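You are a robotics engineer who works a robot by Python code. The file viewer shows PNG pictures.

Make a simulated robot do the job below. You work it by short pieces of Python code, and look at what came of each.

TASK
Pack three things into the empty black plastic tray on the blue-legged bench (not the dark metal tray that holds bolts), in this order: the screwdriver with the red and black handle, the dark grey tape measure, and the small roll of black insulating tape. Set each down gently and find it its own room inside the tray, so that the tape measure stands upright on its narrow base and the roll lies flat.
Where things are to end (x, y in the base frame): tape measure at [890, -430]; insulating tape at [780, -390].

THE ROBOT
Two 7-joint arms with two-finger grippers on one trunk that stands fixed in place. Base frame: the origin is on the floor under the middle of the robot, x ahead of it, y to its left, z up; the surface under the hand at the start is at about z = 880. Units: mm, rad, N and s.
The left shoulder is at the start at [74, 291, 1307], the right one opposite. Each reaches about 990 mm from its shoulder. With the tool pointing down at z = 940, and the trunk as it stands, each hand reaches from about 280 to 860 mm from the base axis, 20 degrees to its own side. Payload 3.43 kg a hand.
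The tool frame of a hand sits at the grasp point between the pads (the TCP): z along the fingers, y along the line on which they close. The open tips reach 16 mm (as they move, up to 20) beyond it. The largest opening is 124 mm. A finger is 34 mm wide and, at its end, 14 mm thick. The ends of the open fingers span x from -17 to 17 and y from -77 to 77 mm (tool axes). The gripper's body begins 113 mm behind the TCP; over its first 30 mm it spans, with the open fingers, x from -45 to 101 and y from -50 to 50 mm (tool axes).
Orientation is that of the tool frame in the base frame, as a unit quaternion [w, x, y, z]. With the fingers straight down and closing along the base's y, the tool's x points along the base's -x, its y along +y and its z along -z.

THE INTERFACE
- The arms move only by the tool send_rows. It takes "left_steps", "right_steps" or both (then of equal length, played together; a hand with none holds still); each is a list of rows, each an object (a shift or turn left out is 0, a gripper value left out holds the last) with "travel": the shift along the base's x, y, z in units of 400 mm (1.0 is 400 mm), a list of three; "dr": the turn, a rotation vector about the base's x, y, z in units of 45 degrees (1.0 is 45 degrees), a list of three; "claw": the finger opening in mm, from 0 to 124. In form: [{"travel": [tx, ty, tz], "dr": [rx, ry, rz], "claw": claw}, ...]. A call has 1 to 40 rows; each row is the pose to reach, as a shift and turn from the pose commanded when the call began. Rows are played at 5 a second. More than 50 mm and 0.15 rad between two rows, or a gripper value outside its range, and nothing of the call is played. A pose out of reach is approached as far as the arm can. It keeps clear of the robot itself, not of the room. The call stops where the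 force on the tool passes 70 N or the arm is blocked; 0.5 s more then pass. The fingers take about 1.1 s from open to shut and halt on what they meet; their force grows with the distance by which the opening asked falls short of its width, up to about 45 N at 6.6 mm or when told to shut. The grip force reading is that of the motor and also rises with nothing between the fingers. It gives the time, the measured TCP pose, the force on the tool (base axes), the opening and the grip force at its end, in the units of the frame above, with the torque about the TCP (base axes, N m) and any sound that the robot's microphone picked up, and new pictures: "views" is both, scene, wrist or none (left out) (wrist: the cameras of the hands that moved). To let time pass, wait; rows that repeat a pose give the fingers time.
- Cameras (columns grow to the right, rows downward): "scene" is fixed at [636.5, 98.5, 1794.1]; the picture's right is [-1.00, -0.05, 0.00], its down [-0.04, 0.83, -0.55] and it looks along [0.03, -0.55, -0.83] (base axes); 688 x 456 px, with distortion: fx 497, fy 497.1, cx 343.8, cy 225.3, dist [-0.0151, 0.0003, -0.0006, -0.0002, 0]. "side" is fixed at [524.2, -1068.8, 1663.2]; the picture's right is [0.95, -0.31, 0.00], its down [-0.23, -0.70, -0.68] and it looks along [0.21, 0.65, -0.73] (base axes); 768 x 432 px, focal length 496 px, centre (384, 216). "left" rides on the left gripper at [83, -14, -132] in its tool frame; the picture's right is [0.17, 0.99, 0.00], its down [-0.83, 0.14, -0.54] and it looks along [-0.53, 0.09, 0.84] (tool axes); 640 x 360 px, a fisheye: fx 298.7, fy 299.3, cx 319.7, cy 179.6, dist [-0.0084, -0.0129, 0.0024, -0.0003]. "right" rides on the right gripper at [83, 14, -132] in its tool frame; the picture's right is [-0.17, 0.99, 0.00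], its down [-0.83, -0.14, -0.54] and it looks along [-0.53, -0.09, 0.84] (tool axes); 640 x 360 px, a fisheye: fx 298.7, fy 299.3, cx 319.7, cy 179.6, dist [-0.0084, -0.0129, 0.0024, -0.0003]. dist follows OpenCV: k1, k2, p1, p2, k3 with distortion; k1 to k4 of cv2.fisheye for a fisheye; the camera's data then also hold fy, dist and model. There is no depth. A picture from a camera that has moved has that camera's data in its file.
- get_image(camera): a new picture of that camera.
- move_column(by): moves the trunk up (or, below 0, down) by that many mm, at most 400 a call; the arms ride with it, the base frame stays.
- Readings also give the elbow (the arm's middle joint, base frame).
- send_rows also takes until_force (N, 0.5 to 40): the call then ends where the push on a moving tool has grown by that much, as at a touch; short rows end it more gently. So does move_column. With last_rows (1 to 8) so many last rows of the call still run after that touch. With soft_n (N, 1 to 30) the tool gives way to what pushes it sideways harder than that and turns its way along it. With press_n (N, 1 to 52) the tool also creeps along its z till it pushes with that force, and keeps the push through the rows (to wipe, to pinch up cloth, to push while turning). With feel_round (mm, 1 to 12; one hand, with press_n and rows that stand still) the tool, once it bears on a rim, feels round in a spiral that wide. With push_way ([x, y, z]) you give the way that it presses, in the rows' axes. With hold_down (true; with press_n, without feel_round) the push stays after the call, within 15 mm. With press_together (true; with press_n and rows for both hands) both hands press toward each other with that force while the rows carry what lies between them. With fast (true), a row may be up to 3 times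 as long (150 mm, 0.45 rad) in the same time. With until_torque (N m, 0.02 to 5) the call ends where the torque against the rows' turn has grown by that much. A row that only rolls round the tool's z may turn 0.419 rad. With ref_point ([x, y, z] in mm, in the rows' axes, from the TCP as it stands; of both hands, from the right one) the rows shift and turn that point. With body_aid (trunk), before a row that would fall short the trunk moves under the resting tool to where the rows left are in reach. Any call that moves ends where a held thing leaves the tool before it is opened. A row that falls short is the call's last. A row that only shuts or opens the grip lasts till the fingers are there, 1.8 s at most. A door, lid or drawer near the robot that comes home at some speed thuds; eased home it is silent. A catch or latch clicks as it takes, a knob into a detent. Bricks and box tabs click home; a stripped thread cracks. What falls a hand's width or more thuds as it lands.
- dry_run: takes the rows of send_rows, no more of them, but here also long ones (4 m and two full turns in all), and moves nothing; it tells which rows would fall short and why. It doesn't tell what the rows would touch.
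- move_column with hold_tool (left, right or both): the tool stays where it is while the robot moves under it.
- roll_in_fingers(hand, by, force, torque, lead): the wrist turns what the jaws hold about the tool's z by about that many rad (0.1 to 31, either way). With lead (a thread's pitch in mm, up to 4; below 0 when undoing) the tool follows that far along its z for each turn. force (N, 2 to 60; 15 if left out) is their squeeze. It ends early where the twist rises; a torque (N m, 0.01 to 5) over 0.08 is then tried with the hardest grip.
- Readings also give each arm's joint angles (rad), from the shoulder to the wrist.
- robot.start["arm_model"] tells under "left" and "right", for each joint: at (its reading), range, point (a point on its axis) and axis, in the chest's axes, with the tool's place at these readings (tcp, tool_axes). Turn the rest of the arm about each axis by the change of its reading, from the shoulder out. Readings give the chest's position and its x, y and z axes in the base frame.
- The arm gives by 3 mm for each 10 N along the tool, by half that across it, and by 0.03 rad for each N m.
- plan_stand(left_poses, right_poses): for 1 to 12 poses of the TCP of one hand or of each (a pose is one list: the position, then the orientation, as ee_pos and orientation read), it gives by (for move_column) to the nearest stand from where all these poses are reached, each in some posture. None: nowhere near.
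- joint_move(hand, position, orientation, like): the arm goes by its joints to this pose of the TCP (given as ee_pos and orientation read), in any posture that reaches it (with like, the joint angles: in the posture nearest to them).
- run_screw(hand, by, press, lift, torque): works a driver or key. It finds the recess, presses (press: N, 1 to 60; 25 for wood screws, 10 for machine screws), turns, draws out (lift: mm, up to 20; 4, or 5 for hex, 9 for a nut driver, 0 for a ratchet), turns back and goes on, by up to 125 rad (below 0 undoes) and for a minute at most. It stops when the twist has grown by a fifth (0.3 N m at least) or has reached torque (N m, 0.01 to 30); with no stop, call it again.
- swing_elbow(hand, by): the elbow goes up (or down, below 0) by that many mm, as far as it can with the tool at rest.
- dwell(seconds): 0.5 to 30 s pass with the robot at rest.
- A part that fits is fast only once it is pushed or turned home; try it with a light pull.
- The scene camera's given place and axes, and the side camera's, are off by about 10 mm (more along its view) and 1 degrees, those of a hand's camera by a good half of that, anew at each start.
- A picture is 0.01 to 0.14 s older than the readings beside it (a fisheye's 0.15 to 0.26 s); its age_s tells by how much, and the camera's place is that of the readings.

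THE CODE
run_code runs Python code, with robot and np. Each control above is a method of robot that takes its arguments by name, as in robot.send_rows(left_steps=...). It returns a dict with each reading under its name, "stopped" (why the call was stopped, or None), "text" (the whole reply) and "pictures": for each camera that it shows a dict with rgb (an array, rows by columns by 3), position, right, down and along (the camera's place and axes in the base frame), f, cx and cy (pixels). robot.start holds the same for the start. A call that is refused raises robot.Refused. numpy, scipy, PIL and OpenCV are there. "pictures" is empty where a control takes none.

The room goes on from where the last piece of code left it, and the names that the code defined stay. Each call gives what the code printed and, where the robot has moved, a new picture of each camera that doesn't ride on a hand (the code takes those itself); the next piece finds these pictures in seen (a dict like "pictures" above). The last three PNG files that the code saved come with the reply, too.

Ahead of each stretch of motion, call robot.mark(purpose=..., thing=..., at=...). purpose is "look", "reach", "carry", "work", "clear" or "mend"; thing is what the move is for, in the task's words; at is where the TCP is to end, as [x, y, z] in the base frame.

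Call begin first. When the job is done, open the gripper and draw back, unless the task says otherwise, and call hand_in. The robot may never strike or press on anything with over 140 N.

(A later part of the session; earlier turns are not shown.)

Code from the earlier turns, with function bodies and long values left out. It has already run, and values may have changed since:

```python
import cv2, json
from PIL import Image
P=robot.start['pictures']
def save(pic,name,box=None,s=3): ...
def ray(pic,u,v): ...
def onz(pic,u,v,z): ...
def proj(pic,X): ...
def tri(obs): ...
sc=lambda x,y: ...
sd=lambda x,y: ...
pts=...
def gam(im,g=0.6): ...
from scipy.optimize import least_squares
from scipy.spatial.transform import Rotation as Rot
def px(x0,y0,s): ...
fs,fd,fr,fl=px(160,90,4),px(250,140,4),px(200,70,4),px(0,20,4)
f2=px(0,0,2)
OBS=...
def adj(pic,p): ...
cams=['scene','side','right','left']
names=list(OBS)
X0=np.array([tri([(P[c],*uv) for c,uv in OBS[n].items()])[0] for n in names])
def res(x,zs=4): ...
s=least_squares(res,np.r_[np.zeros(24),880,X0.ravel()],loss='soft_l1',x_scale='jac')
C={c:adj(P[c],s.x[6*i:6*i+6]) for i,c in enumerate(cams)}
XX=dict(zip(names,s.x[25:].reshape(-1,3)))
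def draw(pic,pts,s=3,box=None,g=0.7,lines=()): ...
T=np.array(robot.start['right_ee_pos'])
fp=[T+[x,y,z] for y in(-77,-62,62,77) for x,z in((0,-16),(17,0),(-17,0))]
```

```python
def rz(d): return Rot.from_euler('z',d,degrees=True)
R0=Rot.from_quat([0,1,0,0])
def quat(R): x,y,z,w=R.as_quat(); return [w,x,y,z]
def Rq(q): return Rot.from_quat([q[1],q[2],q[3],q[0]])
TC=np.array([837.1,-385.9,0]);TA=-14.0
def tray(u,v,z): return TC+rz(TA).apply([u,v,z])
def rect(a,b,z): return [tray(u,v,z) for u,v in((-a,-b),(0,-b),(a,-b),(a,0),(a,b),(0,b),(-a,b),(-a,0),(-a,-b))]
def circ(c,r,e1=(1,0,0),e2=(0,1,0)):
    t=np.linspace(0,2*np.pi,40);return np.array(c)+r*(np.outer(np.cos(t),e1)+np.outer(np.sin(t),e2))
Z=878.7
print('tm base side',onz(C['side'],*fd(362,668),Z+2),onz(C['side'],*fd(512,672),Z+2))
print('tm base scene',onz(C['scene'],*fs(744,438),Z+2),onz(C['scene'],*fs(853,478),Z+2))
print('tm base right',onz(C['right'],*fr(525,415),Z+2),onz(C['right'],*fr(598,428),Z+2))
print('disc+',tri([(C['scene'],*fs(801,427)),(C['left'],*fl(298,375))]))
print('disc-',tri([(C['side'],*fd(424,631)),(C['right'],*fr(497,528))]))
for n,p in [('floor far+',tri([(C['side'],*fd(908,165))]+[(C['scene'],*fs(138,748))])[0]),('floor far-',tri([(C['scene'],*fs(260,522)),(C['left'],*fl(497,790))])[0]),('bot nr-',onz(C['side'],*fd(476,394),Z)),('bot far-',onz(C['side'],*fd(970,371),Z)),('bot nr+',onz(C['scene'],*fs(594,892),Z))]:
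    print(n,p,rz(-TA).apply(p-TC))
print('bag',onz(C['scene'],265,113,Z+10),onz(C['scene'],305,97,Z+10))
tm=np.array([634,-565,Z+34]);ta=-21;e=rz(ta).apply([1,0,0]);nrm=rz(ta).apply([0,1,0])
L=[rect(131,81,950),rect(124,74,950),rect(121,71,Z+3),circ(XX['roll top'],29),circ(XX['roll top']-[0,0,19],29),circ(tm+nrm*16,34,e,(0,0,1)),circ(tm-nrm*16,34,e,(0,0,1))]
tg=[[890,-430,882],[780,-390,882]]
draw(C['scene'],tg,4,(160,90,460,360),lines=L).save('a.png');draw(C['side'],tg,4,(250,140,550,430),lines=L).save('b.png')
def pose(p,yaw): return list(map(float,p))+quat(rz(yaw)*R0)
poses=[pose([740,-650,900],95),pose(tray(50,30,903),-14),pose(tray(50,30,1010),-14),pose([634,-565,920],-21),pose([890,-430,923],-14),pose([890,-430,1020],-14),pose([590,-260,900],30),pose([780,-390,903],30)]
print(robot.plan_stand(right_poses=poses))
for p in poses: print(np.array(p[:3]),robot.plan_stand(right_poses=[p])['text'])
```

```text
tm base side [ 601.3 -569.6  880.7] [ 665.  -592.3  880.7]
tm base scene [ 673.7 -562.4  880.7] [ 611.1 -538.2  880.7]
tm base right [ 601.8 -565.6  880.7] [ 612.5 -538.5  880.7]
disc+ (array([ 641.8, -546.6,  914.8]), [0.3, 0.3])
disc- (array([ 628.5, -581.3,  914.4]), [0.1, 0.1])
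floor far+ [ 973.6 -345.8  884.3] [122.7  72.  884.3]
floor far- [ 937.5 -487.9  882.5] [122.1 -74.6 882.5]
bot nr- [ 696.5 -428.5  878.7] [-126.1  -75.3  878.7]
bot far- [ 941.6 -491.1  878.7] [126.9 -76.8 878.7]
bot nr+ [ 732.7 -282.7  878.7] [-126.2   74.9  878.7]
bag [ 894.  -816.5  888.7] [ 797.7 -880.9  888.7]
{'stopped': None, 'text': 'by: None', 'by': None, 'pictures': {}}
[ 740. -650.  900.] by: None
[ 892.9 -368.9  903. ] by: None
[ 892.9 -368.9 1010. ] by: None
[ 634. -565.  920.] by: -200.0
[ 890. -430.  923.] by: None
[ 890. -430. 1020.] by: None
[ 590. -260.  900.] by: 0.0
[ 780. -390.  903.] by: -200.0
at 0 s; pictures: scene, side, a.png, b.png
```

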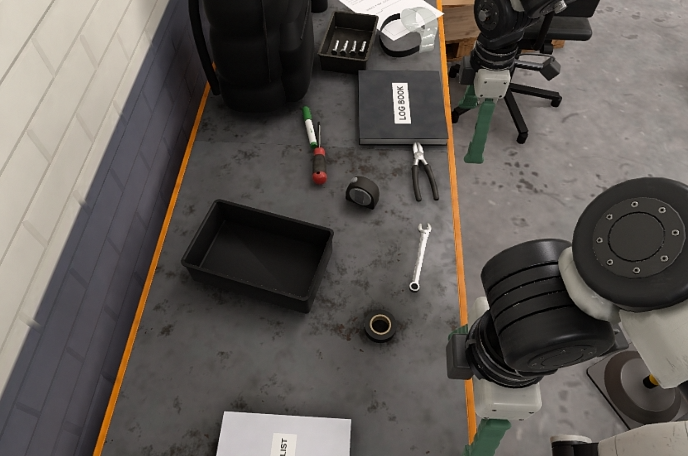

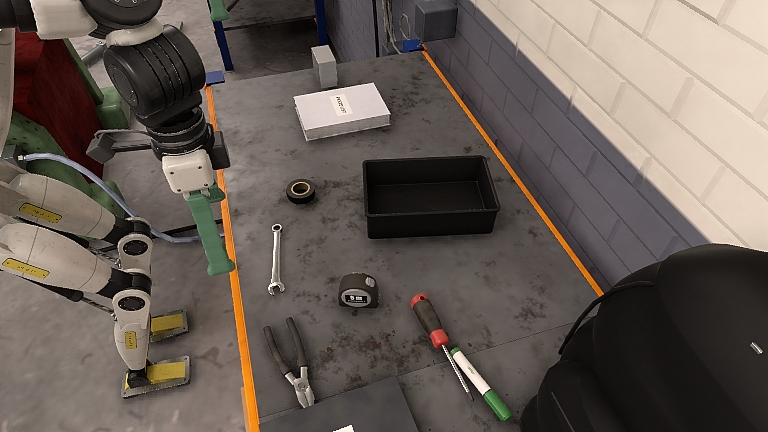

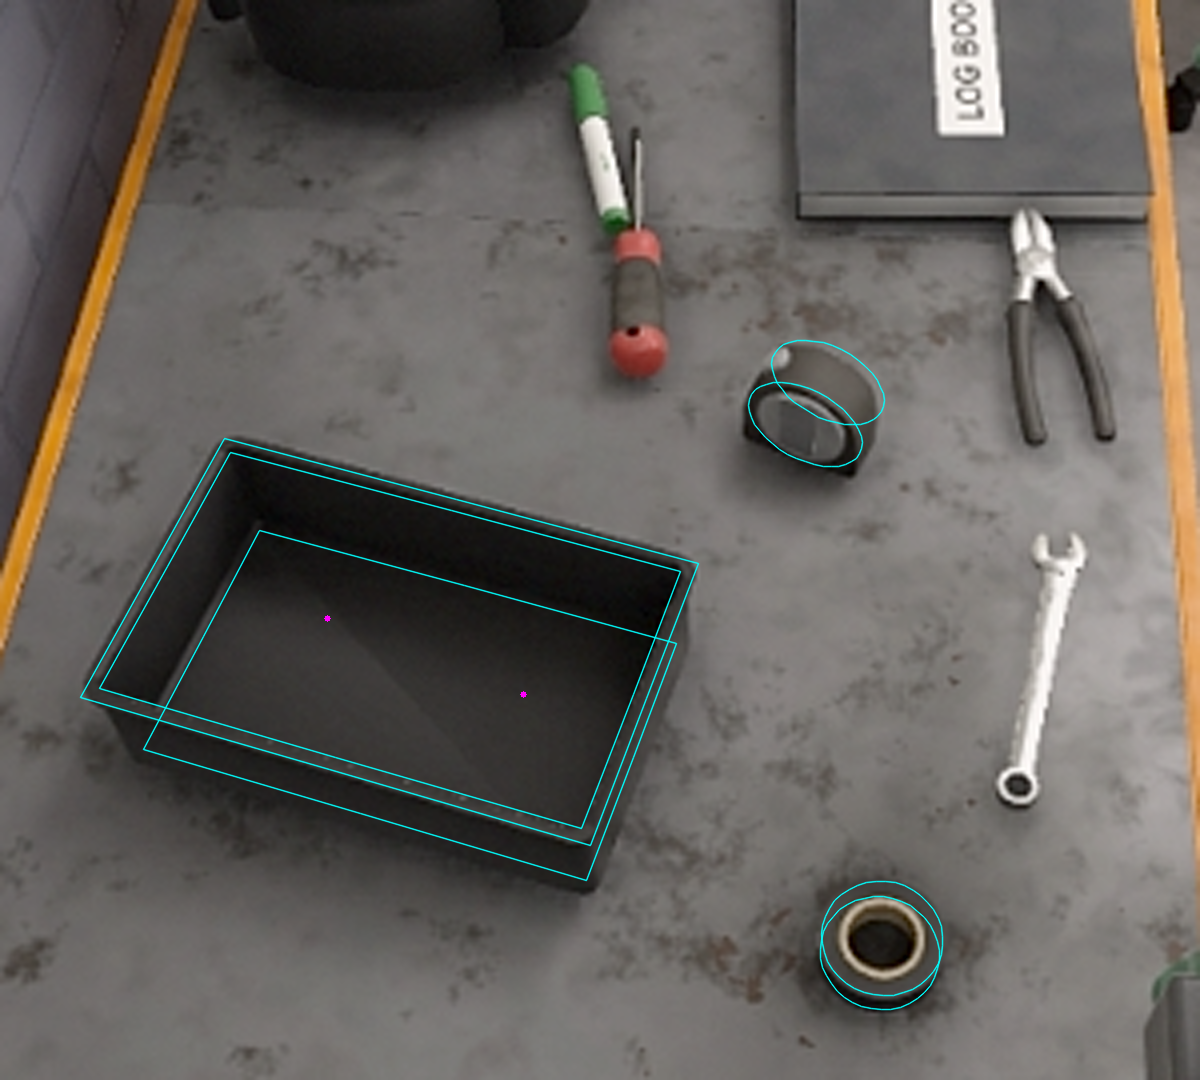

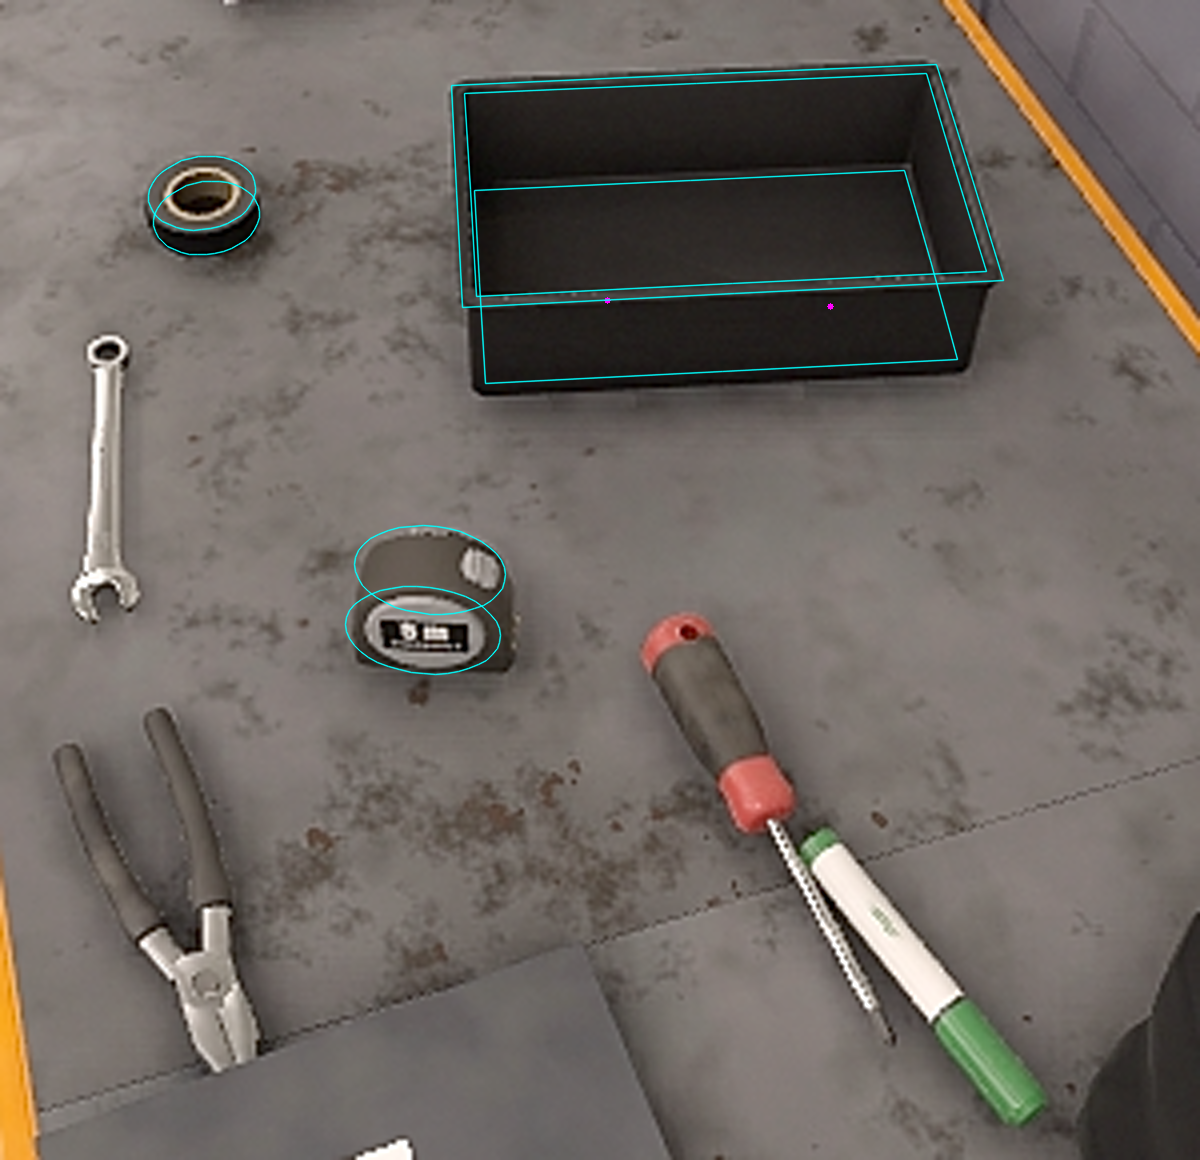

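```python
AM=robot.start['arm_model']['right']
def fk(q,cp=None,ca=None):
    cp=np.array(robot.start['chest position']) if cp is None else np.array(cp);ca=np.array(robot.start['chest axes']).T if ca is None else np.array(ca).T
    R=np.eye(3);t=np.zeros(3);J=[]
    for i in range(7):
        p=np.array(AM['point'][i]);J.append(cp+ca@(R@p+t))
        a=np.array(AM['axis'][i]);Ri=Rot.from_rotvec(a/np.linalg.norm(a)*(q[i]-AM['at'][i])).as_matrix()
        t=t+R@(p-Ri@p);R=R@Ri
    return cp+ca@(R@np.array(AM['tcp'])+t),ca@R@np.array(AM['tool_axes']).T,np.array(J)
p,R,J=fk(AM['at']);print(p,J)
for q4 in(0.035,0.2,0.4,0.6,0.8,1.0):
    q=list(AM['at']);q[3]=q4;J=fk(q)[2];print(q4,np.linalg.norm(J[5]-J[1]))
def ori(yaw,lean=0,tilt=0): # lean: tool z tips toward tool +x (camera on top)
    return rz(yaw)*R0*Rot.from_euler('x',tilt,degrees=True)*Rot.from_euler('y',lean,degrees=True)
print(ori(166,30).as_matrix()*100)
def pose(p,R): return list(map(float,p))+quat(R)
S=np.array([74,-291,1307.])
for n,p,yaw,ls in [('sd',[740,-650,903],95,(15,20,25,30)),('sd up',[740,-650,1000],95,(15,20,25)),('sd pl',tray(-55,36,906),166,(15,20,25)),('tm',[634,-564,920],159,(25,30,35)),('tm pl',[890,-430,923],166,(25,30,35)),('tm up',[890,-430,1020],166,(25,30,35)),('roll',[780,-390,903],76,(0,)),('roll',[780,-390,903],96,(0,10))]:
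    for l in ls:
        R=ori(yaw,l);w=np.array(p)-R.apply([0,0,245])
        print(n,l,round(np.linalg.norm(w-S)),round(np.linalg.norm(w-S+[0,0,130])),robot.plan_stand(right_poses=[pose(p,R)])['by'])
# finger outline in tool frame
def ontool(pic,T,R,u,v,x):
    o,d=ray(pic,u,v);o=R.inv().apply(o-T);d=R.inv().apply(d);return o+d*(x-o[0])/d[0]
for uv,x in[((377,692),19),((917,657),19),((1012,660),10),((985,570),10),((965,480),10),((940,370),10),((918,280),10),((890,560),10),((886,420),10),((866,405),10),((313,700),10),((343,590),10),((358,480),10),((378,390),10),((434,600),10),((452,462),10)]:
    print(uv,ontool(C['right'],T,R0,*f2(*uv),x))
print('knee',[onz(C['side'],132,303,z) for z in(400,500,600)],'toe',onz(C['side'],190,370,10))
print('bench edge',onz(C['side'],240,310,878))
```

```text
[ 444.7 -553.8 1139.6] [[  74.2 -216.3 1306.5]
 [  74.1 -291.3 1306.5]
 [  92.3 -386.9 1368.6]
 [ 166.3 -605.7 1510.7]
 [ 423.9 -521.3 1455. ]
 [ 444.6 -553.8 1384.5]
 [ 444.7 -553.8 1329.5]]
0.035 688.7019637464491
0.2 690.7235274979339
0.4 687.050586624172
0.6 676.7075761737854
0.8 659.8069085311099
1.0 636.5335890176283
[[ 84.  -24.2  48.5]
 [-21.  -97.  -12.1]
 [ 50.    0.  -86.6]]
sd 15 743 725 -300.0
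sd 20 735 715 -300.0
sd 25 728 707 -300.0
sd 30 723 700 -300.0
sd up 15 727 726 -200.0
sd up 20 718 716 -200.0
sd up 25 710 706 -200.0
sd pl 15 678 659 -300.0
sd pl 20 660 639 -300.0
sd pl 25 644 620 -200.0
tm 25 545 521 0.0
tm 30 531 503 0.0
tm 35 518 486 0.0
tm pl 25 742 725 -300.0
tm pl 30 726 707 -300.0
tm pl 35 712 690 -300.0
tm up 25 727 727 -200.0
tm up 30 710 708 -200.0
tm up 35 693 689 -200.0
roll 0 730 713 -200.0
roll 0 730 713 -200.0
roll 10 722 705 -200.0
(377, 692) [  19.   -33.  -102.7]
(917, 657) [  19.    34.  -103.3]
(1012, 660) [  10.    49.9 -103.7]
(985, 570) [ 10.   51.5 -88.1]
(965, 480) [ 10.   55.5 -69.7]
(940, 370) [ 10.   63.7 -38.7]
(918, 280) [10.  75.3  1.2]
(890, 560) [ 10.   37.7 -82.2]
(886, 420) [ 10.   46.9 -51. ]
(866, 405) [ 10.   44.5 -45.7]
(313, 700) [  10.   -51.2 -101.4]
(343, 590) [ 10.  -53.  -78.7]
(358, 480) [ 10.  -61.2 -49.1]
(378, 390) [ 10.  -69.8 -14. ]
(434, 600) [ 10.  -33.6 -80.6]
(452, 462) [ 10.  -38.8 -46.1]
knee [array([ 63.8, -60.9, 400. ]), array([ 101.2, -141.1,  500. ]), array([ 138.6, -221.4,  600. ])] toe [ 118.5 -101.5   10. ]
bench edge [ 428.3 -519.7  878. ]
at 0 s; pictures: scene, side
```

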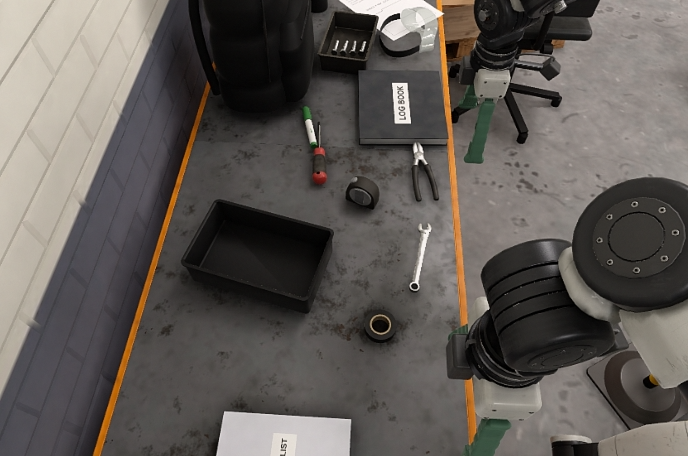

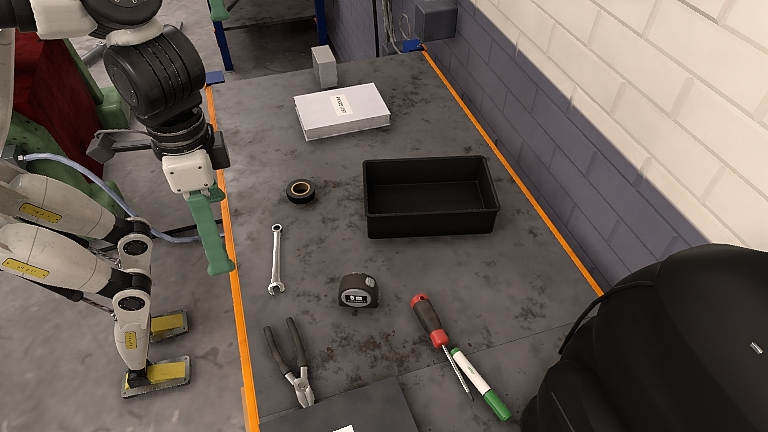

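```python
allp=[pose([740,-650,903],ori(95,22)),pose([740,-650,1000],ori(95,22)),pose(tray(-55,36,906),ori(166,22)),pose(tray(-55,36,1000),ori(166,22)),pose([634,-564,920],ori(159,30)),pose([634,-564,1020],ori(159,30)),pose([890,-430,923],ori(166,30)),pose([890,-430,1020],ori(166,30)),pose([590,-260,900],ori(100)),pose([590,-260,1000],ori(100)),pose([780,-390,903],ori(76)),pose([780,-390,1000],ori(76))]
print(robot.plan_stand(right_poses=allp)['text'])
for x in range(740,900,15): print(x,robot.plan_stand(right_poses=[pose([x,-291,903],ori(166))])['by'],end='; ')
print()
for l in (5,10,12): print('sd',l,robot.plan_stand(right_poses=[pose([740,-650,903],ori(95,l))])['by'])
for l in (10,15,20): print('tm',l,robot.plan_stand(right_poses=[pose([890,-430,923],ori(166,l))])['by'])
best=0
for q4 in np.linspace(.035,.8,12):
  for q5 in np.linspace(-1.46,1.46,15):
    q=list(AM['at']);q[3]=q4;q[4]=q5;J=fk(q)[2];d=np.linalg.norm(J[5]-J[1])
    if d>best:best=d;bq=(q4,q5)
print(best,bq)
def row(p,R,p0,Rs,claw=None):
    d={'travel':list(map(float,(np.array(p)-p0)/400)),'dr':list(map(float,(R*Rs.inv()).as_rotvec()/(np.pi/4)))}
    if claw is not None:d['claw']=float(claw)
    return d
print(robot.dry_run(right_steps=[row([700,-620,1020],ori(95,22),T,R0),row([740,-650,903],ori(95,22),T,R0)])['text'])
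print('book',[onz(C['left'],*f2(*uv),Z) for uv in((577,253),(737,277))],tri([(C['left'],*f2(572,268)),(C['scene'],351,419)]))
```

```text
by: None
740 -300.0; 755 -300.0; 770 -300.0; 785 -200.0; 800 -200.0; 815 None; 830 None; 845 None; 860 None; 875 None; 890 None; 
sd 5 -300.0
sd 10 -300.0
sd 12 -300.0
tm 10 None
tm 15 None
tm 20 -300.0
742.7811095228702 (np.float64(0.1740909090909091), np.float64(0.0))
right hand would fall short: row 1, 2 (row 1: joint 2, 5 at its end (1 is at the shoulder); short by 8.0 mm and 0.035 rad; another posture of the arm reaches the last pose; with body_aid the robot looks for a place from which the rows are in reach)
book [array([640. , -79.7, 878.7]), array([639.2,  67.6, 878.7])] (array([638.6, -79.9, 914.9]), [0.6, 0.6])
at 0 s; pictures: scene, side
```

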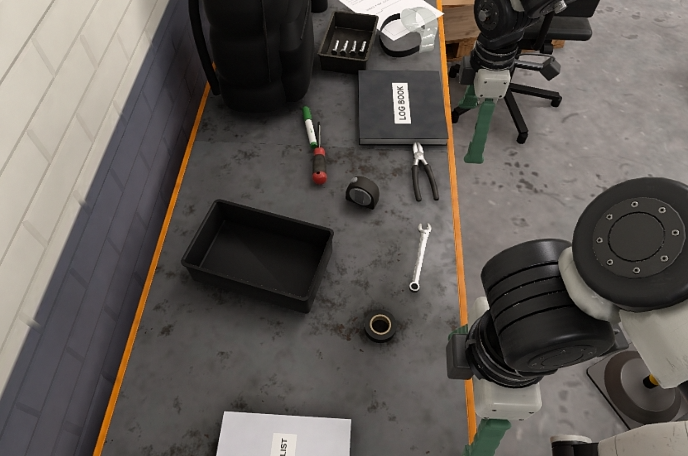

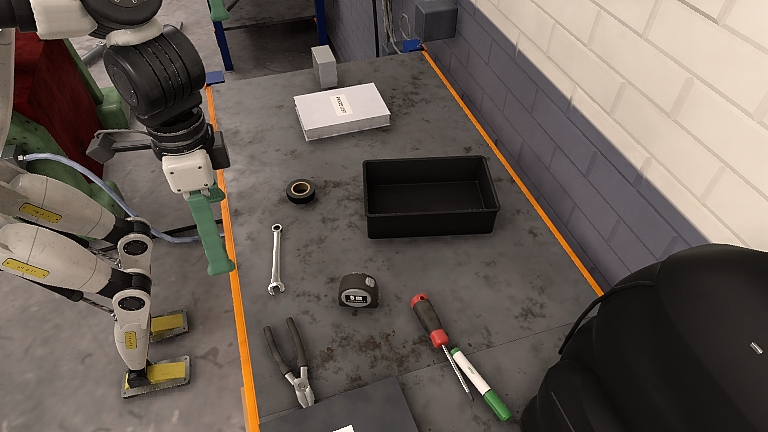

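```python
lo,hi=np.array(AM['range']).T
cp0=np.array(robot.start['chest position'])
AX=[np.array(a)/np.linalg.norm(a) for a in AM['axis']];PT=np.array(AM['point']);CA=np.array(robot.start['chest axes']).T
def rod(a,t):
    K=np.array([[0,-a[2],a[1]],[a[2],0,-a[0]],[-a[1],a[0],0]]);return np.eye(3)+np.sin(t)*K+(1-np.cos(t))*K@K
def fk(q,cp=cp0,ca=CA):
    R=np.eye(3);t=np.zeros(3);J=[]
    for i in range(7):
        p=PT[i];J.append(cp+ca@(R@p+t));Ri=rod(AX[i],q[i]-AM['at'][i]);t=t+R@(p-Ri@p);R=R@Ri
    return cp+ca@(R@np.array(AM['tcp'])+t),ca@R@np.array(AM['tool_axes']).T,np.array(J)
def ik(p,R,q0,cp=cp0,ca=CA,w=1.0):
    Rm=R.as_matrix()
    def f(q):
        a,b,_=fk(q,cp,ca);n=(q-(lo+hi)/2)/((hi-lo)/2)
        return np.r_[a-p,(b-Rm).ravel()*200,w*n**3]
    s=least_squares(f,np.clip(q0,lo+1e-3,hi-1e-3),bounds=(lo,hi),max_nfev=60)
    return s.x,np.linalg.norm(s.fun[:12])
np.set_printoptions(precision=2,suppress=True)
keys=[('sd up',[740,-650,1000],ori(95,22)),('sd',[740,-650,903],ori(95,22)),('sd plup',tray(-55,36,1000),ori(166,22)),('sd pl',tray(-55,36,906),ori(166,22)),('tm up',[634,-564,1010],ori(159,30)),('tm',[634,-564,920],ori(159,30)),('tmpl up',[890,-430,1010],ori(166,30)),('tmpl',[890,-430,923],ori(166,30)),('roll up',[590,-260,1000],ori(100)),('roll',[590,-260,900],ori(100)),('rpl up',[780,-390,990],ori(76)),('rpl',[780,-390,903],ori(76))]
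for by in(0,-80,-150,-250):
    q=np.array(AM['at']);print(by)
    for n,p,R in keys:
        q,e=ik(np.array(p),R,q,cp0+[0,0,by]);print('  ',n,q,round(e,1),fk(q,cp0+[0,0,by])[2][3].round())
```

```text
0
   sd up [-1.15  2.57  1.8   0.36 -1.39 -0.56 -0.4 ] 28.1 [ 414. -475. 1299.]
   sd [-1.15  2.57  1.07  0.57 -1.14  0.02 -0.01] 36.2 [ 411. -477. 1276.]
   sd plup [-1.13  2.57  1.59  1.17 -1.25 -0.3  -0.79] 21.6 [ 414. -474. 1299.]
   sd pl [-1.15  2.57  1.31  1.19 -0.97 -0.22 -0.73] 30.3 [ 413. -475. 1283.]
   tm up [-0.49  2.08  0.63  1.77 -0.85 -0.23 -0.6 ] 0.0 [ 255. -618. 1403.]
   tm [-0.67  2.16  0.52  1.7  -0.59 -0.29 -0.58] 0.0 [ 290. -603. 1378.]
   tmpl up [-1.15  2.57  1.58  0.86 -0.98 -0.27 -1.13] 37.0 [ 414. -474. 1292.]
   tmpl [-1.15  2.57  1.23  0.92 -0.73 -0.13 -0.95] 48.4 [ 412. -476. 1281.]
   roll up [-0.97  2.57  1.4   1.62 -1.47  0.11  0.86] 1.3 [ 411. -474. 1349.]
   roll [-1.15  2.57  1.38  1.56 -1.34 -0.04  0.81] 5.2 [ 413. -474. 1285.]
   rpl up [-1.07  2.57  1.48  0.93 -1.36  0.05  0.61] 64.6 [ 414. -474. 1318.]
   rpl [-1.15  2.57  1.36  0.94 -1.18  0.09  0.64] 68.8 [ 413. -475. 1285.]
-80
   sd up [-0.94  2.57  1.35  0.47 -1.47 -0.2  -0.23] 32.2 [ 410. -475. 1276.]
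   sd [-1.15  2.57  1.65  0.4  -1.36 -0.42 -0.33] 28.9 [ 414. -474. 1214.]
   sd plup [-0.99  2.57  1.57  1.19 -1.35 -0.22 -0.75] 24.2 [ 412. -474. 1268.]
   sd pl [-1.15  2.57  1.59  1.17 -1.22 -0.31 -0.8 ] 21.7 [ 414. -474. 1212.]
   tm up [-0.33  2.08  0.67  1.77 -1.02 -0.13 -0.59] 0.0 [ 237. -618. 1352.]
   tm [-0.47  2.12  0.54  1.77 -0.78 -0.22 -0.57] 0.0 [ 262. -612. 1332.]
   tmpl up [-1.04  2.57  1.62  0.86 -1.11 -0.27 -1.13] 38.2 [ 413. -474. 1250.]
   tmpl [-1.15  2.57  1.55  0.87 -0.96 -0.25 -1.12] 37.3 [ 414. -474. 1211.]
   roll up [-0.76  2.57  1.31  1.65 -1.47  0.28  0.88] 6.1 [ 396. -475. 1335.]
   roll [-1.02  2.57  1.42  1.6  -1.47  0.07  0.85] 1.0 [ 413. -474. 1251.]
   rpl up [-0.94  2.57  1.46  0.94 -1.46  0.1   0.62] 67.8 [ 410. -474. 1280.]
   rpl [-1.08  2.57  1.48  0.93 -1.35  0.05  0.61] 64.7 [ 414. -474. 1234.]
-150
   sd up [-0.76  2.57  1.04  0.6  -1.47  0.05 -0.14] 41.0 [ 397. -478. 1258.]
   sd [-1.15  2.57  2.34  0.29 -1.4  -1.04 -0.62] 26.1 [ 410. -481. 1164.]
   sd plup [-0.86  2.57  1.55  1.19 -1.41 -0.15 -0.74] 31.1 [ 404. -474. 1238.]
   sd pl [-1.03  2.57  1.58  1.18 -1.32 -0.24 -0.76] 22.8 [ 413. -474. 1183.]
   tm up [-0.1   2.19  0.49  1.76 -1.    0.03 -0.55] 0.0 [ 224. -596. 1341.]
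   tm [-0.29  2.13  0.52  1.79 -0.89 -0.12 -0.55] 0.0 [ 244. -609. 1296.]
   tmpl up [-0.93  2.57  1.59  0.87 -1.18 -0.22 -1.11] 44.6 [ 409. -474. 1218.]
   tmpl [-1.07  2.57  1.63  0.86 -1.08 -0.28 -1.14] 37.3 [ 414. -474. 1170.]
   roll up [-0.59  2.57  1.25  1.66 -1.47  0.42  0.87] 14.9 [ 373. -475. 1317.]
   roll [-0.83  2.57  1.34  1.64 -1.47  0.22  0.88] 3.6 [ 403. -475. 1241.]
   rpl up [-0.78  2.57  1.33  0.98 -1.47  0.23  0.65] 75.9 [ 399. -475. 1257.]
   rpl [-0.96  2.57  1.46  0.94 -1.44  0.09  0.62] 66.6 [ 411. -474. 1202.]
-250
   sd up [-0.54  2.57  0.84  0.71 -1.47  0.19 -0.11] 62.6 [ 369. -481. 1218.]
   sd [-0.75  2.57  1.03  0.6  -1.47  0.05 -0.14] 41.5 [ 396. -478. 1160.]
   sd plup [-0.69  2.57  1.5   1.17 -1.47 -0.03 -0.75] 48.3 [ 386. -474. 1193.]
   sd pl [-0.85  2.57  1.55  1.19 -1.42 -0.14 -0.74] 31.8 [ 404. -474. 1141.]
   tm up [ 0.05  2.31  0.46  1.65 -1.08  0.24 -0.59] 0.0 [ 208. -567. 1291.]
   tm [-0.08  2.21  0.48  1.75 -1.    0.06 -0.55] 0.0 [ 222. -592. 1248.]
   tmpl up [-0.77  2.57  1.56  0.87 -1.26 -0.16 -1.09] 61.4 [ 396. -474. 1167.]
   tmpl [-0.91  2.57  1.59  0.87 -1.2  -0.21 -1.1 ] 46.3 [ 407. -474. 1124.]
   roll up [-0.36  2.57  1.17  1.63 -1.47  0.59  0.82] 36.0 [ 332. -476. 1277.]
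   roll [-0.59  2.57  1.25  1.66 -1.47  0.42  0.87] 14.9 [ 373. -475. 1217.]
   rpl up [-0.59  2.57  1.2   1.02 -1.47  0.37  0.68] 96.1 [ 374. -476. 1215.]
   rpl [-0.76  2.57  1.31  0.99 -1.47  0.25  0.66] 78.0 [ 396. -475. 1165.]
at 0 s; pictures: none, as the robot has not moved
```

```python
for by in(0,-80,-150,-200):
    q=np.array([1.9,0.5,-1.0,0.7,-0.5,0.5,0.]);print(by)
    for n,p,R in keys:
        q,e=ik(np.array(p),R,q,cp0+[0,0,by]);print('  ',n,q,round(e,1),fk(q,cp0+[0,0,by])[2][3].round())
rng=np.random.default_rng(0)
for k in (0,10):
  for i in range(14):
    q,e=ik(np.array(keys[k][1]),keys[k][2],rng.uniform(lo,hi),cp0+[0,0,-100]);
    if e<3:print(k,q,round(e,1),fk(q,cp0+[0,0,-100])[2][3].round())
```

```text
0
   sd up [ 2.09  0.37 -2.57  0.29 -1.19  0.54  0.  ] 14.7 [ 440. -415. 1300.]
   sd [ 1.93  0.37 -2.57  0.26 -1.02  0.53  0.13] 19.4 [ 435. -413. 1241.]
   sd plup [ 2.16  0.46 -1.88  1.07 -1.15 -0.07 -0.7 ] 0.0 [ 431. -434. 1342.]
   sd pl [ 1.92  0.45 -1.69  0.96 -1.09 -0.25 -0.85] 0.0 [ 432. -429. 1263.]
   tm up [ 2.08  1.21 -1.66  1.72 -1.17 -0.39 -0.76] 0.0 [ 240. -640. 1311.]
   tm [ 1.72  1.19 -1.46  1.65 -1.   -0.49 -0.88] 0.0 [ 240. -636. 1256.]
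   tmpl up [ 1.83  0.33 -0.67  0.38 -0.92 -0.83 -1.91] 0.0 [ 442. -398. 1257.]
   tmpl [ 1.64  0.29 -0.42  0.4  -0.59 -0.9  -2.27] 0.0 [ 430. -388. 1192.]
   roll up [ 1.83  0.04  0.42  0.03 -1.47 -2.01 -0.33] 118.5 [ 456. -321. 1259.]
   roll [ 1.75  0.06 -0.15  0.03 -1.47 -1.43 -0.33] 100.8 [ 452. -310. 1230.]
   rpl up [ 1.72  0.18  0.18  0.43 -0.78 -1.74 -0.78] 0.0 [ 443. -367. 1221.]
   rpl [ 1.59  0.16  0.09  0.46 -0.39 -1.59 -1.12] 0.0 [ 430. -356. 1173.]
-80
   sd up [ 2.22  0.37 -2.57  0.31 -1.31  0.54 -0.09] 18.0 [ 437. -416. 1267.]
   sd [ 2.06  0.37 -2.57  0.29 -1.16  0.54  0.03] 14.8 [ 440. -415. 1209.]
   sd plup [ 2.33  0.43 -1.99  1.08 -1.2   0.08 -0.65] 0.0 [ 423. -426. 1320.]
   sd pl [ 2.13  0.46 -1.86  1.06 -1.14 -0.1  -0.71] 0.0 [ 432. -434. 1250.]
   tm up [ 2.36  1.19 -1.8   1.73 -1.3  -0.27 -0.7 ] 0.0 [ 240. -637. 1276.]
   tm [ 2.04  1.21 -1.64  1.72 -1.15 -0.4  -0.77] 0.0 [ 240. -640. 1225.]
   tmpl up [ 2.21  0.25 -2.18  0.41 -0.99  0.34 -0.97] 0.0 [ 450. -363. 1276.]
   tmpl [ 2.07  0.27 -2.08  0.38 -0.91  0.23 -1.  ] 0.0 [ 453. -365. 1224.]
   roll up [ 2.56  0.49 -2.14  1.67 -1.22  0.43  0.95] 0.0 [ 386. -449. 1390.]
   roll [ 2.34  0.51 -2.1   1.65 -1.18  0.24  0.94] 0.0 [ 411. -456. 1318.]
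   rpl up [ 2.28  0.16 -2.57  0.46 -1.23  0.94  0.62] 19.9 [ 452. -336. 1292.]
   rpl [ 2.13  0.16 -2.57  0.41 -1.1   0.91  0.7 ] 14.5 [ 458. -334. 1237.]
-150
   sd up [ 2.33  0.37 -2.57  0.32 -1.4   0.53 -0.17] 25.9 [ 431. -415. 1237.]
   sd [ 2.18  0.37 -2.57  0.31 -1.27  0.54 -0.06] 16.2 [ 439. -415. 1181.]
   sd plup [ 2.47  0.39 -2.08  1.04 -1.23  0.22 -0.66] 0.0 [ 414. -411. 1296.]
   sd pl [ 2.28  0.44 -1.96  1.08 -1.18  0.03 -0.66] 0.0 [ 426. -430. 1233.]
   tm up [ 2.59  1.14 -1.89  1.7  -1.39 -0.16 -0.69] 0.0 [ 239. -629. 1246.]
   tm [ 2.3   1.2  -1.76  1.73 -1.27 -0.3  -0.71] 0.0 [ 240. -638. 1195.]
   tmpl up [ 2.33  0.2  -2.45  0.4  -0.95  0.59 -0.84] 0.0 [ 446. -349. 1244.]
   tmpl [ 2.18  0.26 -2.13  0.41 -0.99  0.29 -0.99] 0.0 [ 451. -365. 1196.]
   roll up [ 2.71  0.46 -2.18  1.63 -1.26  0.58  0.91] 0.0 [ 365. -437. 1365.]
   roll [ 2.5   0.5  -2.13  1.68 -1.21  0.37  0.95] 0.0 [ 395. -452. 1299.]
   rpl up [ 2.39  0.17 -2.57  0.5  -1.32  0.95  0.56] 29.6 [ 442. -338. 1264.]
   rpl [ 2.25  0.16 -2.57  0.45 -1.21  0.93  0.63] 18.2 [ 454. -336. 1211.]
-200
   sd up [ 2.4   0.37 -2.57  0.33 -1.45  0.52 -0.22] 34.3 [ 424. -413. 1214.]
   sd [ 2.26  0.37 -2.57  0.32 -1.34  0.54 -0.12] 20.1 [ 436. -415. 1160.]
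   sd plup [ 2.55  0.34 -2.14  0.97 -1.26  0.33 -0.69] 0.0 [ 406. -393. 1275.]
   sd pl [ 2.38  0.42 -2.02  1.07 -1.21  0.13 -0.65] 0.0 [ 420. -422. 1218.]
   tm up [ 2.72  1.09 -1.96  1.65 -1.44 -0.08 -0.7 ] 0.0 [ 239. -619. 1227.]
   tm [ 2.46  1.17 -1.84  1.72 -1.34 -0.23 -0.69] 0.0 [ 240. -634. 1173.]
   tmpl up [ 2.37  0.16 -2.57  0.31 -0.96  0.73 -0.84] 3.6 [ 445. -334. 1207.]
   tmpl [ 2.27  0.23 -2.3   0.41 -0.98  0.44 -0.92] 0.0 [ 448. -357. 1175.]
   roll up [ 2.81  0.41 -2.22  1.58 -1.29  0.69  0.86] 0.0 [ 347. -422. 1346.]
   roll [ 2.61  0.48 -2.15  1.67 -1.23  0.47  0.94] 0.0 [ 381. -446. 1283.]
   rpl up [ 2.47  0.17 -2.57  0.52 -1.38  0.96  0.52] 39.3 [ 433. -338. 1242.]
   rpl [ 2.33  0.16 -2.57  0.48 -1.28  0.94  0.59] 23.9 [ 448. -337. 1192.]
0 [2.3  0.29 2.31 0.49 0.84 1.03 1.85] 0.1 [ 430. -423. 1279.]
0 [ 1.67  0.48 -0.21  0.77  0.08 -1.83 -2.09] 0.0 [ 407. -465. 1115.]
0 [ 1.84  0.51 -0.12  0.48 -0.85 -1.72 -1.28] 0.0 [ 412. -475. 1173.]
0 [ 1.76  0.5  -0.07  0.61 -0.67 -1.79 -1.45] 0.0 [ 410. -472. 1147.]
0 [ 1.72  0.46 -0.35  0.67  0.54 -1.81 -2.48] 0.0 [ 416. -453. 1128.]
0 [2.31 0.27 2.33 0.55 0.77 1.02 1.78] 0.0 [ 431. -415. 1286.]
10 [ 1.76  0.13  0.25  0.64 -0.53 -1.99 -1.02] 0.0 [ 449. -347. 1135.]
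10 [ 1.9   0.18  0.27  0.34 -0.9  -1.89 -0.68] 0.0 [ 452. -370. 1186.]
at 0 s; pictures: none, as the robot has not moved
```

```python
from scipy.spatial.transform import Slerp
def track(keys,q,by=0,n=5):
    cp=cp0+[0,0,by];q,e=ik(np.array(keys[0][1],float),keys[0][2],q,cp);print('  ',keys[0][0],q,round(e,1),fk(q,cp)[2][3].round())
    for a,b in zip(keys[:-1],keys[1:]):
        sl=Slerp([0,1],Rot.concatenate([a[2],b[2]]));em=0;dq=0
        for t in np.linspace(0,1,n+1)[1:]:
            q2,e=ik(np.array(a[1])*(1-t)+np.array(b[1])*t,sl(t),q,cp);em=max(em,e);dq=max(dq,abs(q2-q).max());q=q2
        print('  ',b[0],q,round(em,1),round(dq,2),fk(q,cp)[2][3].round())
K=dict((k[0],k) for k in keys)
K['sd up']=('sd up',[738,-625,990],ori(95,25));K['sd']=('sd',[740,-650,904],ori(95,25));K['sd plup']=('sd plup',tray(-55,36,1000),ori(166,25));K['sd pl']=('sd pl',tray(-55,36,906),ori(166,25))
seq=[K[n] for n in['sd up','sd','sd up','sd plup','sd pl','sd plup','tm up','tm','tm up','tmpl up','tmpl','tmpl up','roll up','roll','roll up','rpl up','rpl','rpl up']]
for by in(0,-80):
    print(by);track(seq,np.array([1.67,.48,-.21,.7,-.3,-1.6,-1.8]),by)
```

```text
0
   sd up [ 1.62  0.49 -0.19  0.6  -0.88 -1.61 -1.12] 0.0 [ 401. -467. 1198.]
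   sd [ 1.54  0.48 -0.28  0.5  -0.4  -1.4  -1.51] 0.0 0.15 [ 393. -460. 1168.]
   sd up [ 1.62  0.49 -0.19  0.6  -0.88 -1.61 -1.12] 0.0 0.15 [ 401. -467. 1198.]
   sd plup [ 1.34  0.07  0.14  1.21 -0.91 -1.7  -2.18] 0.0 0.35 [ 389. -323. 1086.]
   sd pl [ 1.3   0.23 -0.16  1.06 -0.99 -1.36 -1.89] 0.0 0.09 [ 374. -375. 1078.]
   sd plup [ 1.34  0.07  0.15  1.21 -0.91 -1.7  -2.18] 0.0 0.09 [ 389. -323. 1086.]
   tm up [ 1.15  0.03  0.81  1.76 -0.87 -1.89 -2.81] 0.0 0.18 [ 335. -325. 1024.]
   tm [ 0.97  0.11  0.75  1.65 -1.01 -1.65 -2.56] 0.0 0.06 [ 280. -354.  986.]
   tm up [ 1.15  0.03  0.81  1.76 -0.87 -1.89 -2.81] 0.0 0.06 [ 335. -325. 1024.]
   tmpl up [ 1.74  0.33 -0.42  0.5  -0.83 -1.02 -2.09] 0.0 0.39 [ 435. -403. 1226.]
   tmpl [ 1.64  0.29 -0.42  0.4  -0.59 -0.9  -2.27] 0.0 0.07 [ 430. -388. 1192.]
   tmpl up [ 1.74  0.33 -0.42  0.5  -0.83 -1.02 -2.09] 0.0 0.07 [ 435. -403. 1226.]
   roll up [ 0.91 -0.03 -0.06  1.81  0.   -2.01 -1.68] 101.0 0.59 [ 270. -279.  974.]
   roll [ 0.88 -0.02 -0.06  1.68  0.   -2.01 -1.68] 88.9 0.03 [ 259. -280.  968.]
   roll up [ 0.91 -0.03 -0.06  1.81  0.   -2.01 -1.68] 101.0 0.03 [ 270. -279.  974.]
   rpl up [ 1.65  0.15  0.2   0.58 -0.58 -1.81 -0.97] 84.5 0.59 [ 438. -355. 1194.]
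   rpl [ 1.59  0.16  0.09  0.46 -0.39 -1.59 -1.12] 0.0 0.15 [ 430. -356. 1173.]
   rpl up [ 1.72  0.18  0.18  0.43 -0.78 -1.74 -0.78] 0.0 0.12 [ 443. -367. 1221.]
-80
   sd up [ 1.67  0.46 -0.04  0.71 -0.83 -1.82 -1.26] 0.0 [ 408. -462. 1133.]
   sd [ 1.65  0.52 -0.25  0.54 -0.75 -1.53 -1.25] 0.0 0.09 [ 399. -474. 1127.]
   sd up [ 1.67  0.46 -0.04  0.71 -0.83 -1.82 -1.26] 0.0 0.09 [ 408. -462. 1133.]
   sd plup [ 1.44  0.    0.22  1.27 -0.78 -1.87 -2.36] 0.0 0.48 [ 410. -300. 1036.]
   sd pl [ 1.33  0.09  0.12  1.19 -0.93 -1.66 -2.14] 0.0 0.05 [ 386. -329. 1002.]
   sd plup [ 1.44  0.    0.22  1.27 -0.78 -1.87 -2.36] 0.0 0.05 [ 410. -300. 1036.]
   tm up [ 1.21  0.1   0.65  1.82 -0.53 -2.01 -3.  ] 6.4 0.23 [ 351. -350.  964.]
   tm [ 1.13  0.03  0.82  1.75 -0.89 -1.87 -2.79] 0.0 0.15 [ 330. -326.  939.]
   tm up [ 1.21  0.1   0.65  1.82 -0.53 -2.01 -3.  ] 6.4 0.15 [ 351. -350.  964.]
   tmpl up [ 1.82  0.31 -0.28  0.52 -0.9  -1.19 -2.11] 0.0 0.41 [ 441. -401. 1180.]
   tmpl [ 1.73  0.33 -0.42  0.49 -0.81 -1.01 -2.09] 0.0 0.04 [ 434. -402. 1144.]
   tmpl up [ 1.82  0.31 -0.28  0.52 -0.9  -1.19 -2.11] 0.0 0.04 [ 441. -401. 1180.]
   roll up [ 0.97 -0.03 -0.05  1.89  0.   -2.01 -1.68] 147.4 0.53 [ 288. -278.  905.]
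   roll [ 0.9  -0.03 -0.06  1.79  0.   -2.01 -1.68] 136.1 0.02 [ 267. -280.  892.]
   roll up [ 0.97 -0.03 -0.05  1.89  0.   -2.01 -1.68] 147.4 0.02 [ 288. -278.  905.]
   rpl up [ 1.71  0.12  0.19  0.7  -0.37 -1.97 -1.16] 130.1 0.43 [ 445. -345. 1135.]
   rpl [ 1.71  0.18  0.17  0.43 -0.76 -1.73 -0.8 ] 0.0 0.47 [ 442. -367. 1136.]
   rpl up [ 1.86  0.18  0.26  0.36 -0.9  -1.86 -0.68] 0.0 0.04 [ 451. -370. 1193.]
at 0 s; pictures: none, as the robot has not moved
```

```python
print('butt',tri([(C['scene'],*fs(639,350)),(C['side'],*fd(679,650)),(C['right'],*fr(466,703)),(C['left'],*fl(277,504))]))
print('collar',tri([(C['scene'],*fs(637,252)),(C['side'],*fd(758,794)),(C['right'],*fr(307,724))]))
print('widths',onz(C['scene'],*fs(611,345),895),onz(C['scene'],*fs(667,345),895),onz(C['scene'],*fs(612,300),894),onz(C['scene'],*fs(664,300),894),onz(C['scene'],*fs(615,250),893),onz(C['scene'],*fs(660,250),893))
print('butt end',onz(C['right'],*fr(499,699),895),onz(C['side'],*fd(667,618),897))
qa=np.array(AM['at'])
Rg=ori(95,25);PRE=np.array([722,-600,1020.])
for q0 in([1.67,.48,-.21,.7,-.3,-1.6,-1.8],[2.0,.55,-1.5,.6,-1.3,-.3,-.3]):
    q,e=ik(PRE,Rg,np.array(q0));print(q,e)
    for t in np.linspace(0,1,9):
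        a,b,J=fk(qa*(1-t)+q*t);print('  ',a.round(),b[:,2],J[3].round(),J[5].round())
```

```text
butt (array([ 737.09, -612.56,  894.29]), [0.6, 0.4, 1.1, 0.4])
collar (array([ 744.29, -688.69,  891.46]), [0.7, 0.6, 0.8])
widths [ 753.62 -613.98  895.  ] [ 721.29 -615.84  895.  ] [ 756.23 -648.48  894.  ] [ 725.7  -650.23  894.  ] [ 758.09 -688.16  893.  ] [ 731.15 -689.71  893.  ]
butt end [ 737.57 -598.25  895.  ] [ 736.78 -596.54  897.  ]
[ 1.44  0.43 -0.03  0.99 -0.49 -1.86 -1.52] 0.01140511482558813
   [ 445. -554. 1140.] [ 0.  0. -1.] [ 166. -606. 1511.] [ 445. -554. 1385.]
   [ 528. -628. 1160.] [ 0.39 -0.04 -0.92] [ 124. -647. 1449.] [ 433. -618. 1386.]
   [ 584. -713. 1184.] [ 0.64 -0.17 -0.75] [ 104. -670. 1374.] [ 426. -672. 1367.]
   [ 614. -793. 1189.] [ 0.74 -0.34 -0.58] [ 109. -676. 1295.] [ 433. -709. 1332.]
   [ 629. -849. 1162.] [ 0.69 -0.51 -0.51] [ 138. -663. 1222.] [ 460. -724. 1288.]
   [ 644. -861. 1110.] [ 0.56 -0.61 -0.56] [ 189. -632. 1165.] [ 508. -711. 1247.]
   [ 669. -820. 1053.] [ 0.39 -0.62 -0.68] [ 253. -584. 1129.] [ 572. -668. 1220.]
   [ 699. -728. 1017.] [ 0.22 -0.54 -0.81] [ 321. -523. 1120.] [ 645. -596. 1217.]
   [ 722. -600. 1020.] [ 0.04 -0.42 -0.91] [ 383. -450. 1137.] [ 713. -497. 1242.]
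[ 2.18  0.42 -2.25  0.52 -1.37  0.16  0.03] 0.01613297849670405
   [ 445. -554. 1140.] [ 0.  0. -1.] [ 166. -606. 1511.] [ 445. -554. 1385.]
   [ 419. -642. 1094.] [ 0.08  0.12 -0.99] [ 111. -650. 1445.] [ 400. -672. 1336.]
   [ 397. -676. 1006.] [ 0.11  0.25 -0.96] [  93. -673. 1361.] [ 370. -737. 1242.]
   [ 397. -656.  907.] [ 0.08  0.37 -0.93] [ 115. -674. 1279.] [ 377. -746. 1134.]
   [ 420. -605.  826.] [-0.01  0.43 -0.9 ] [ 173. -654. 1218.] [ 422. -709. 1048.]
   [ 464. -558.  783.] [-0.11  0.38 -0.92] [ 251. -615. 1193.] [ 491. -652. 1008.]
   [ 529. -542.  788.] [-0.18  0.21 -0.96] [ 332. -561. 1209.] [ 572. -593. 1024.]
   [ 620. -563.  859.] [-0.13 -0.08 -0.99] [ 398. -497. 1260.] [ 652. -544. 1101.]
   [ 722. -600. 1020.] [ 0.04 -0.42 -0.91] [ 435. -426. 1338.] [ 713. -497. 1242.]
at 0 s; pictures: none, as the robot has not moved
```

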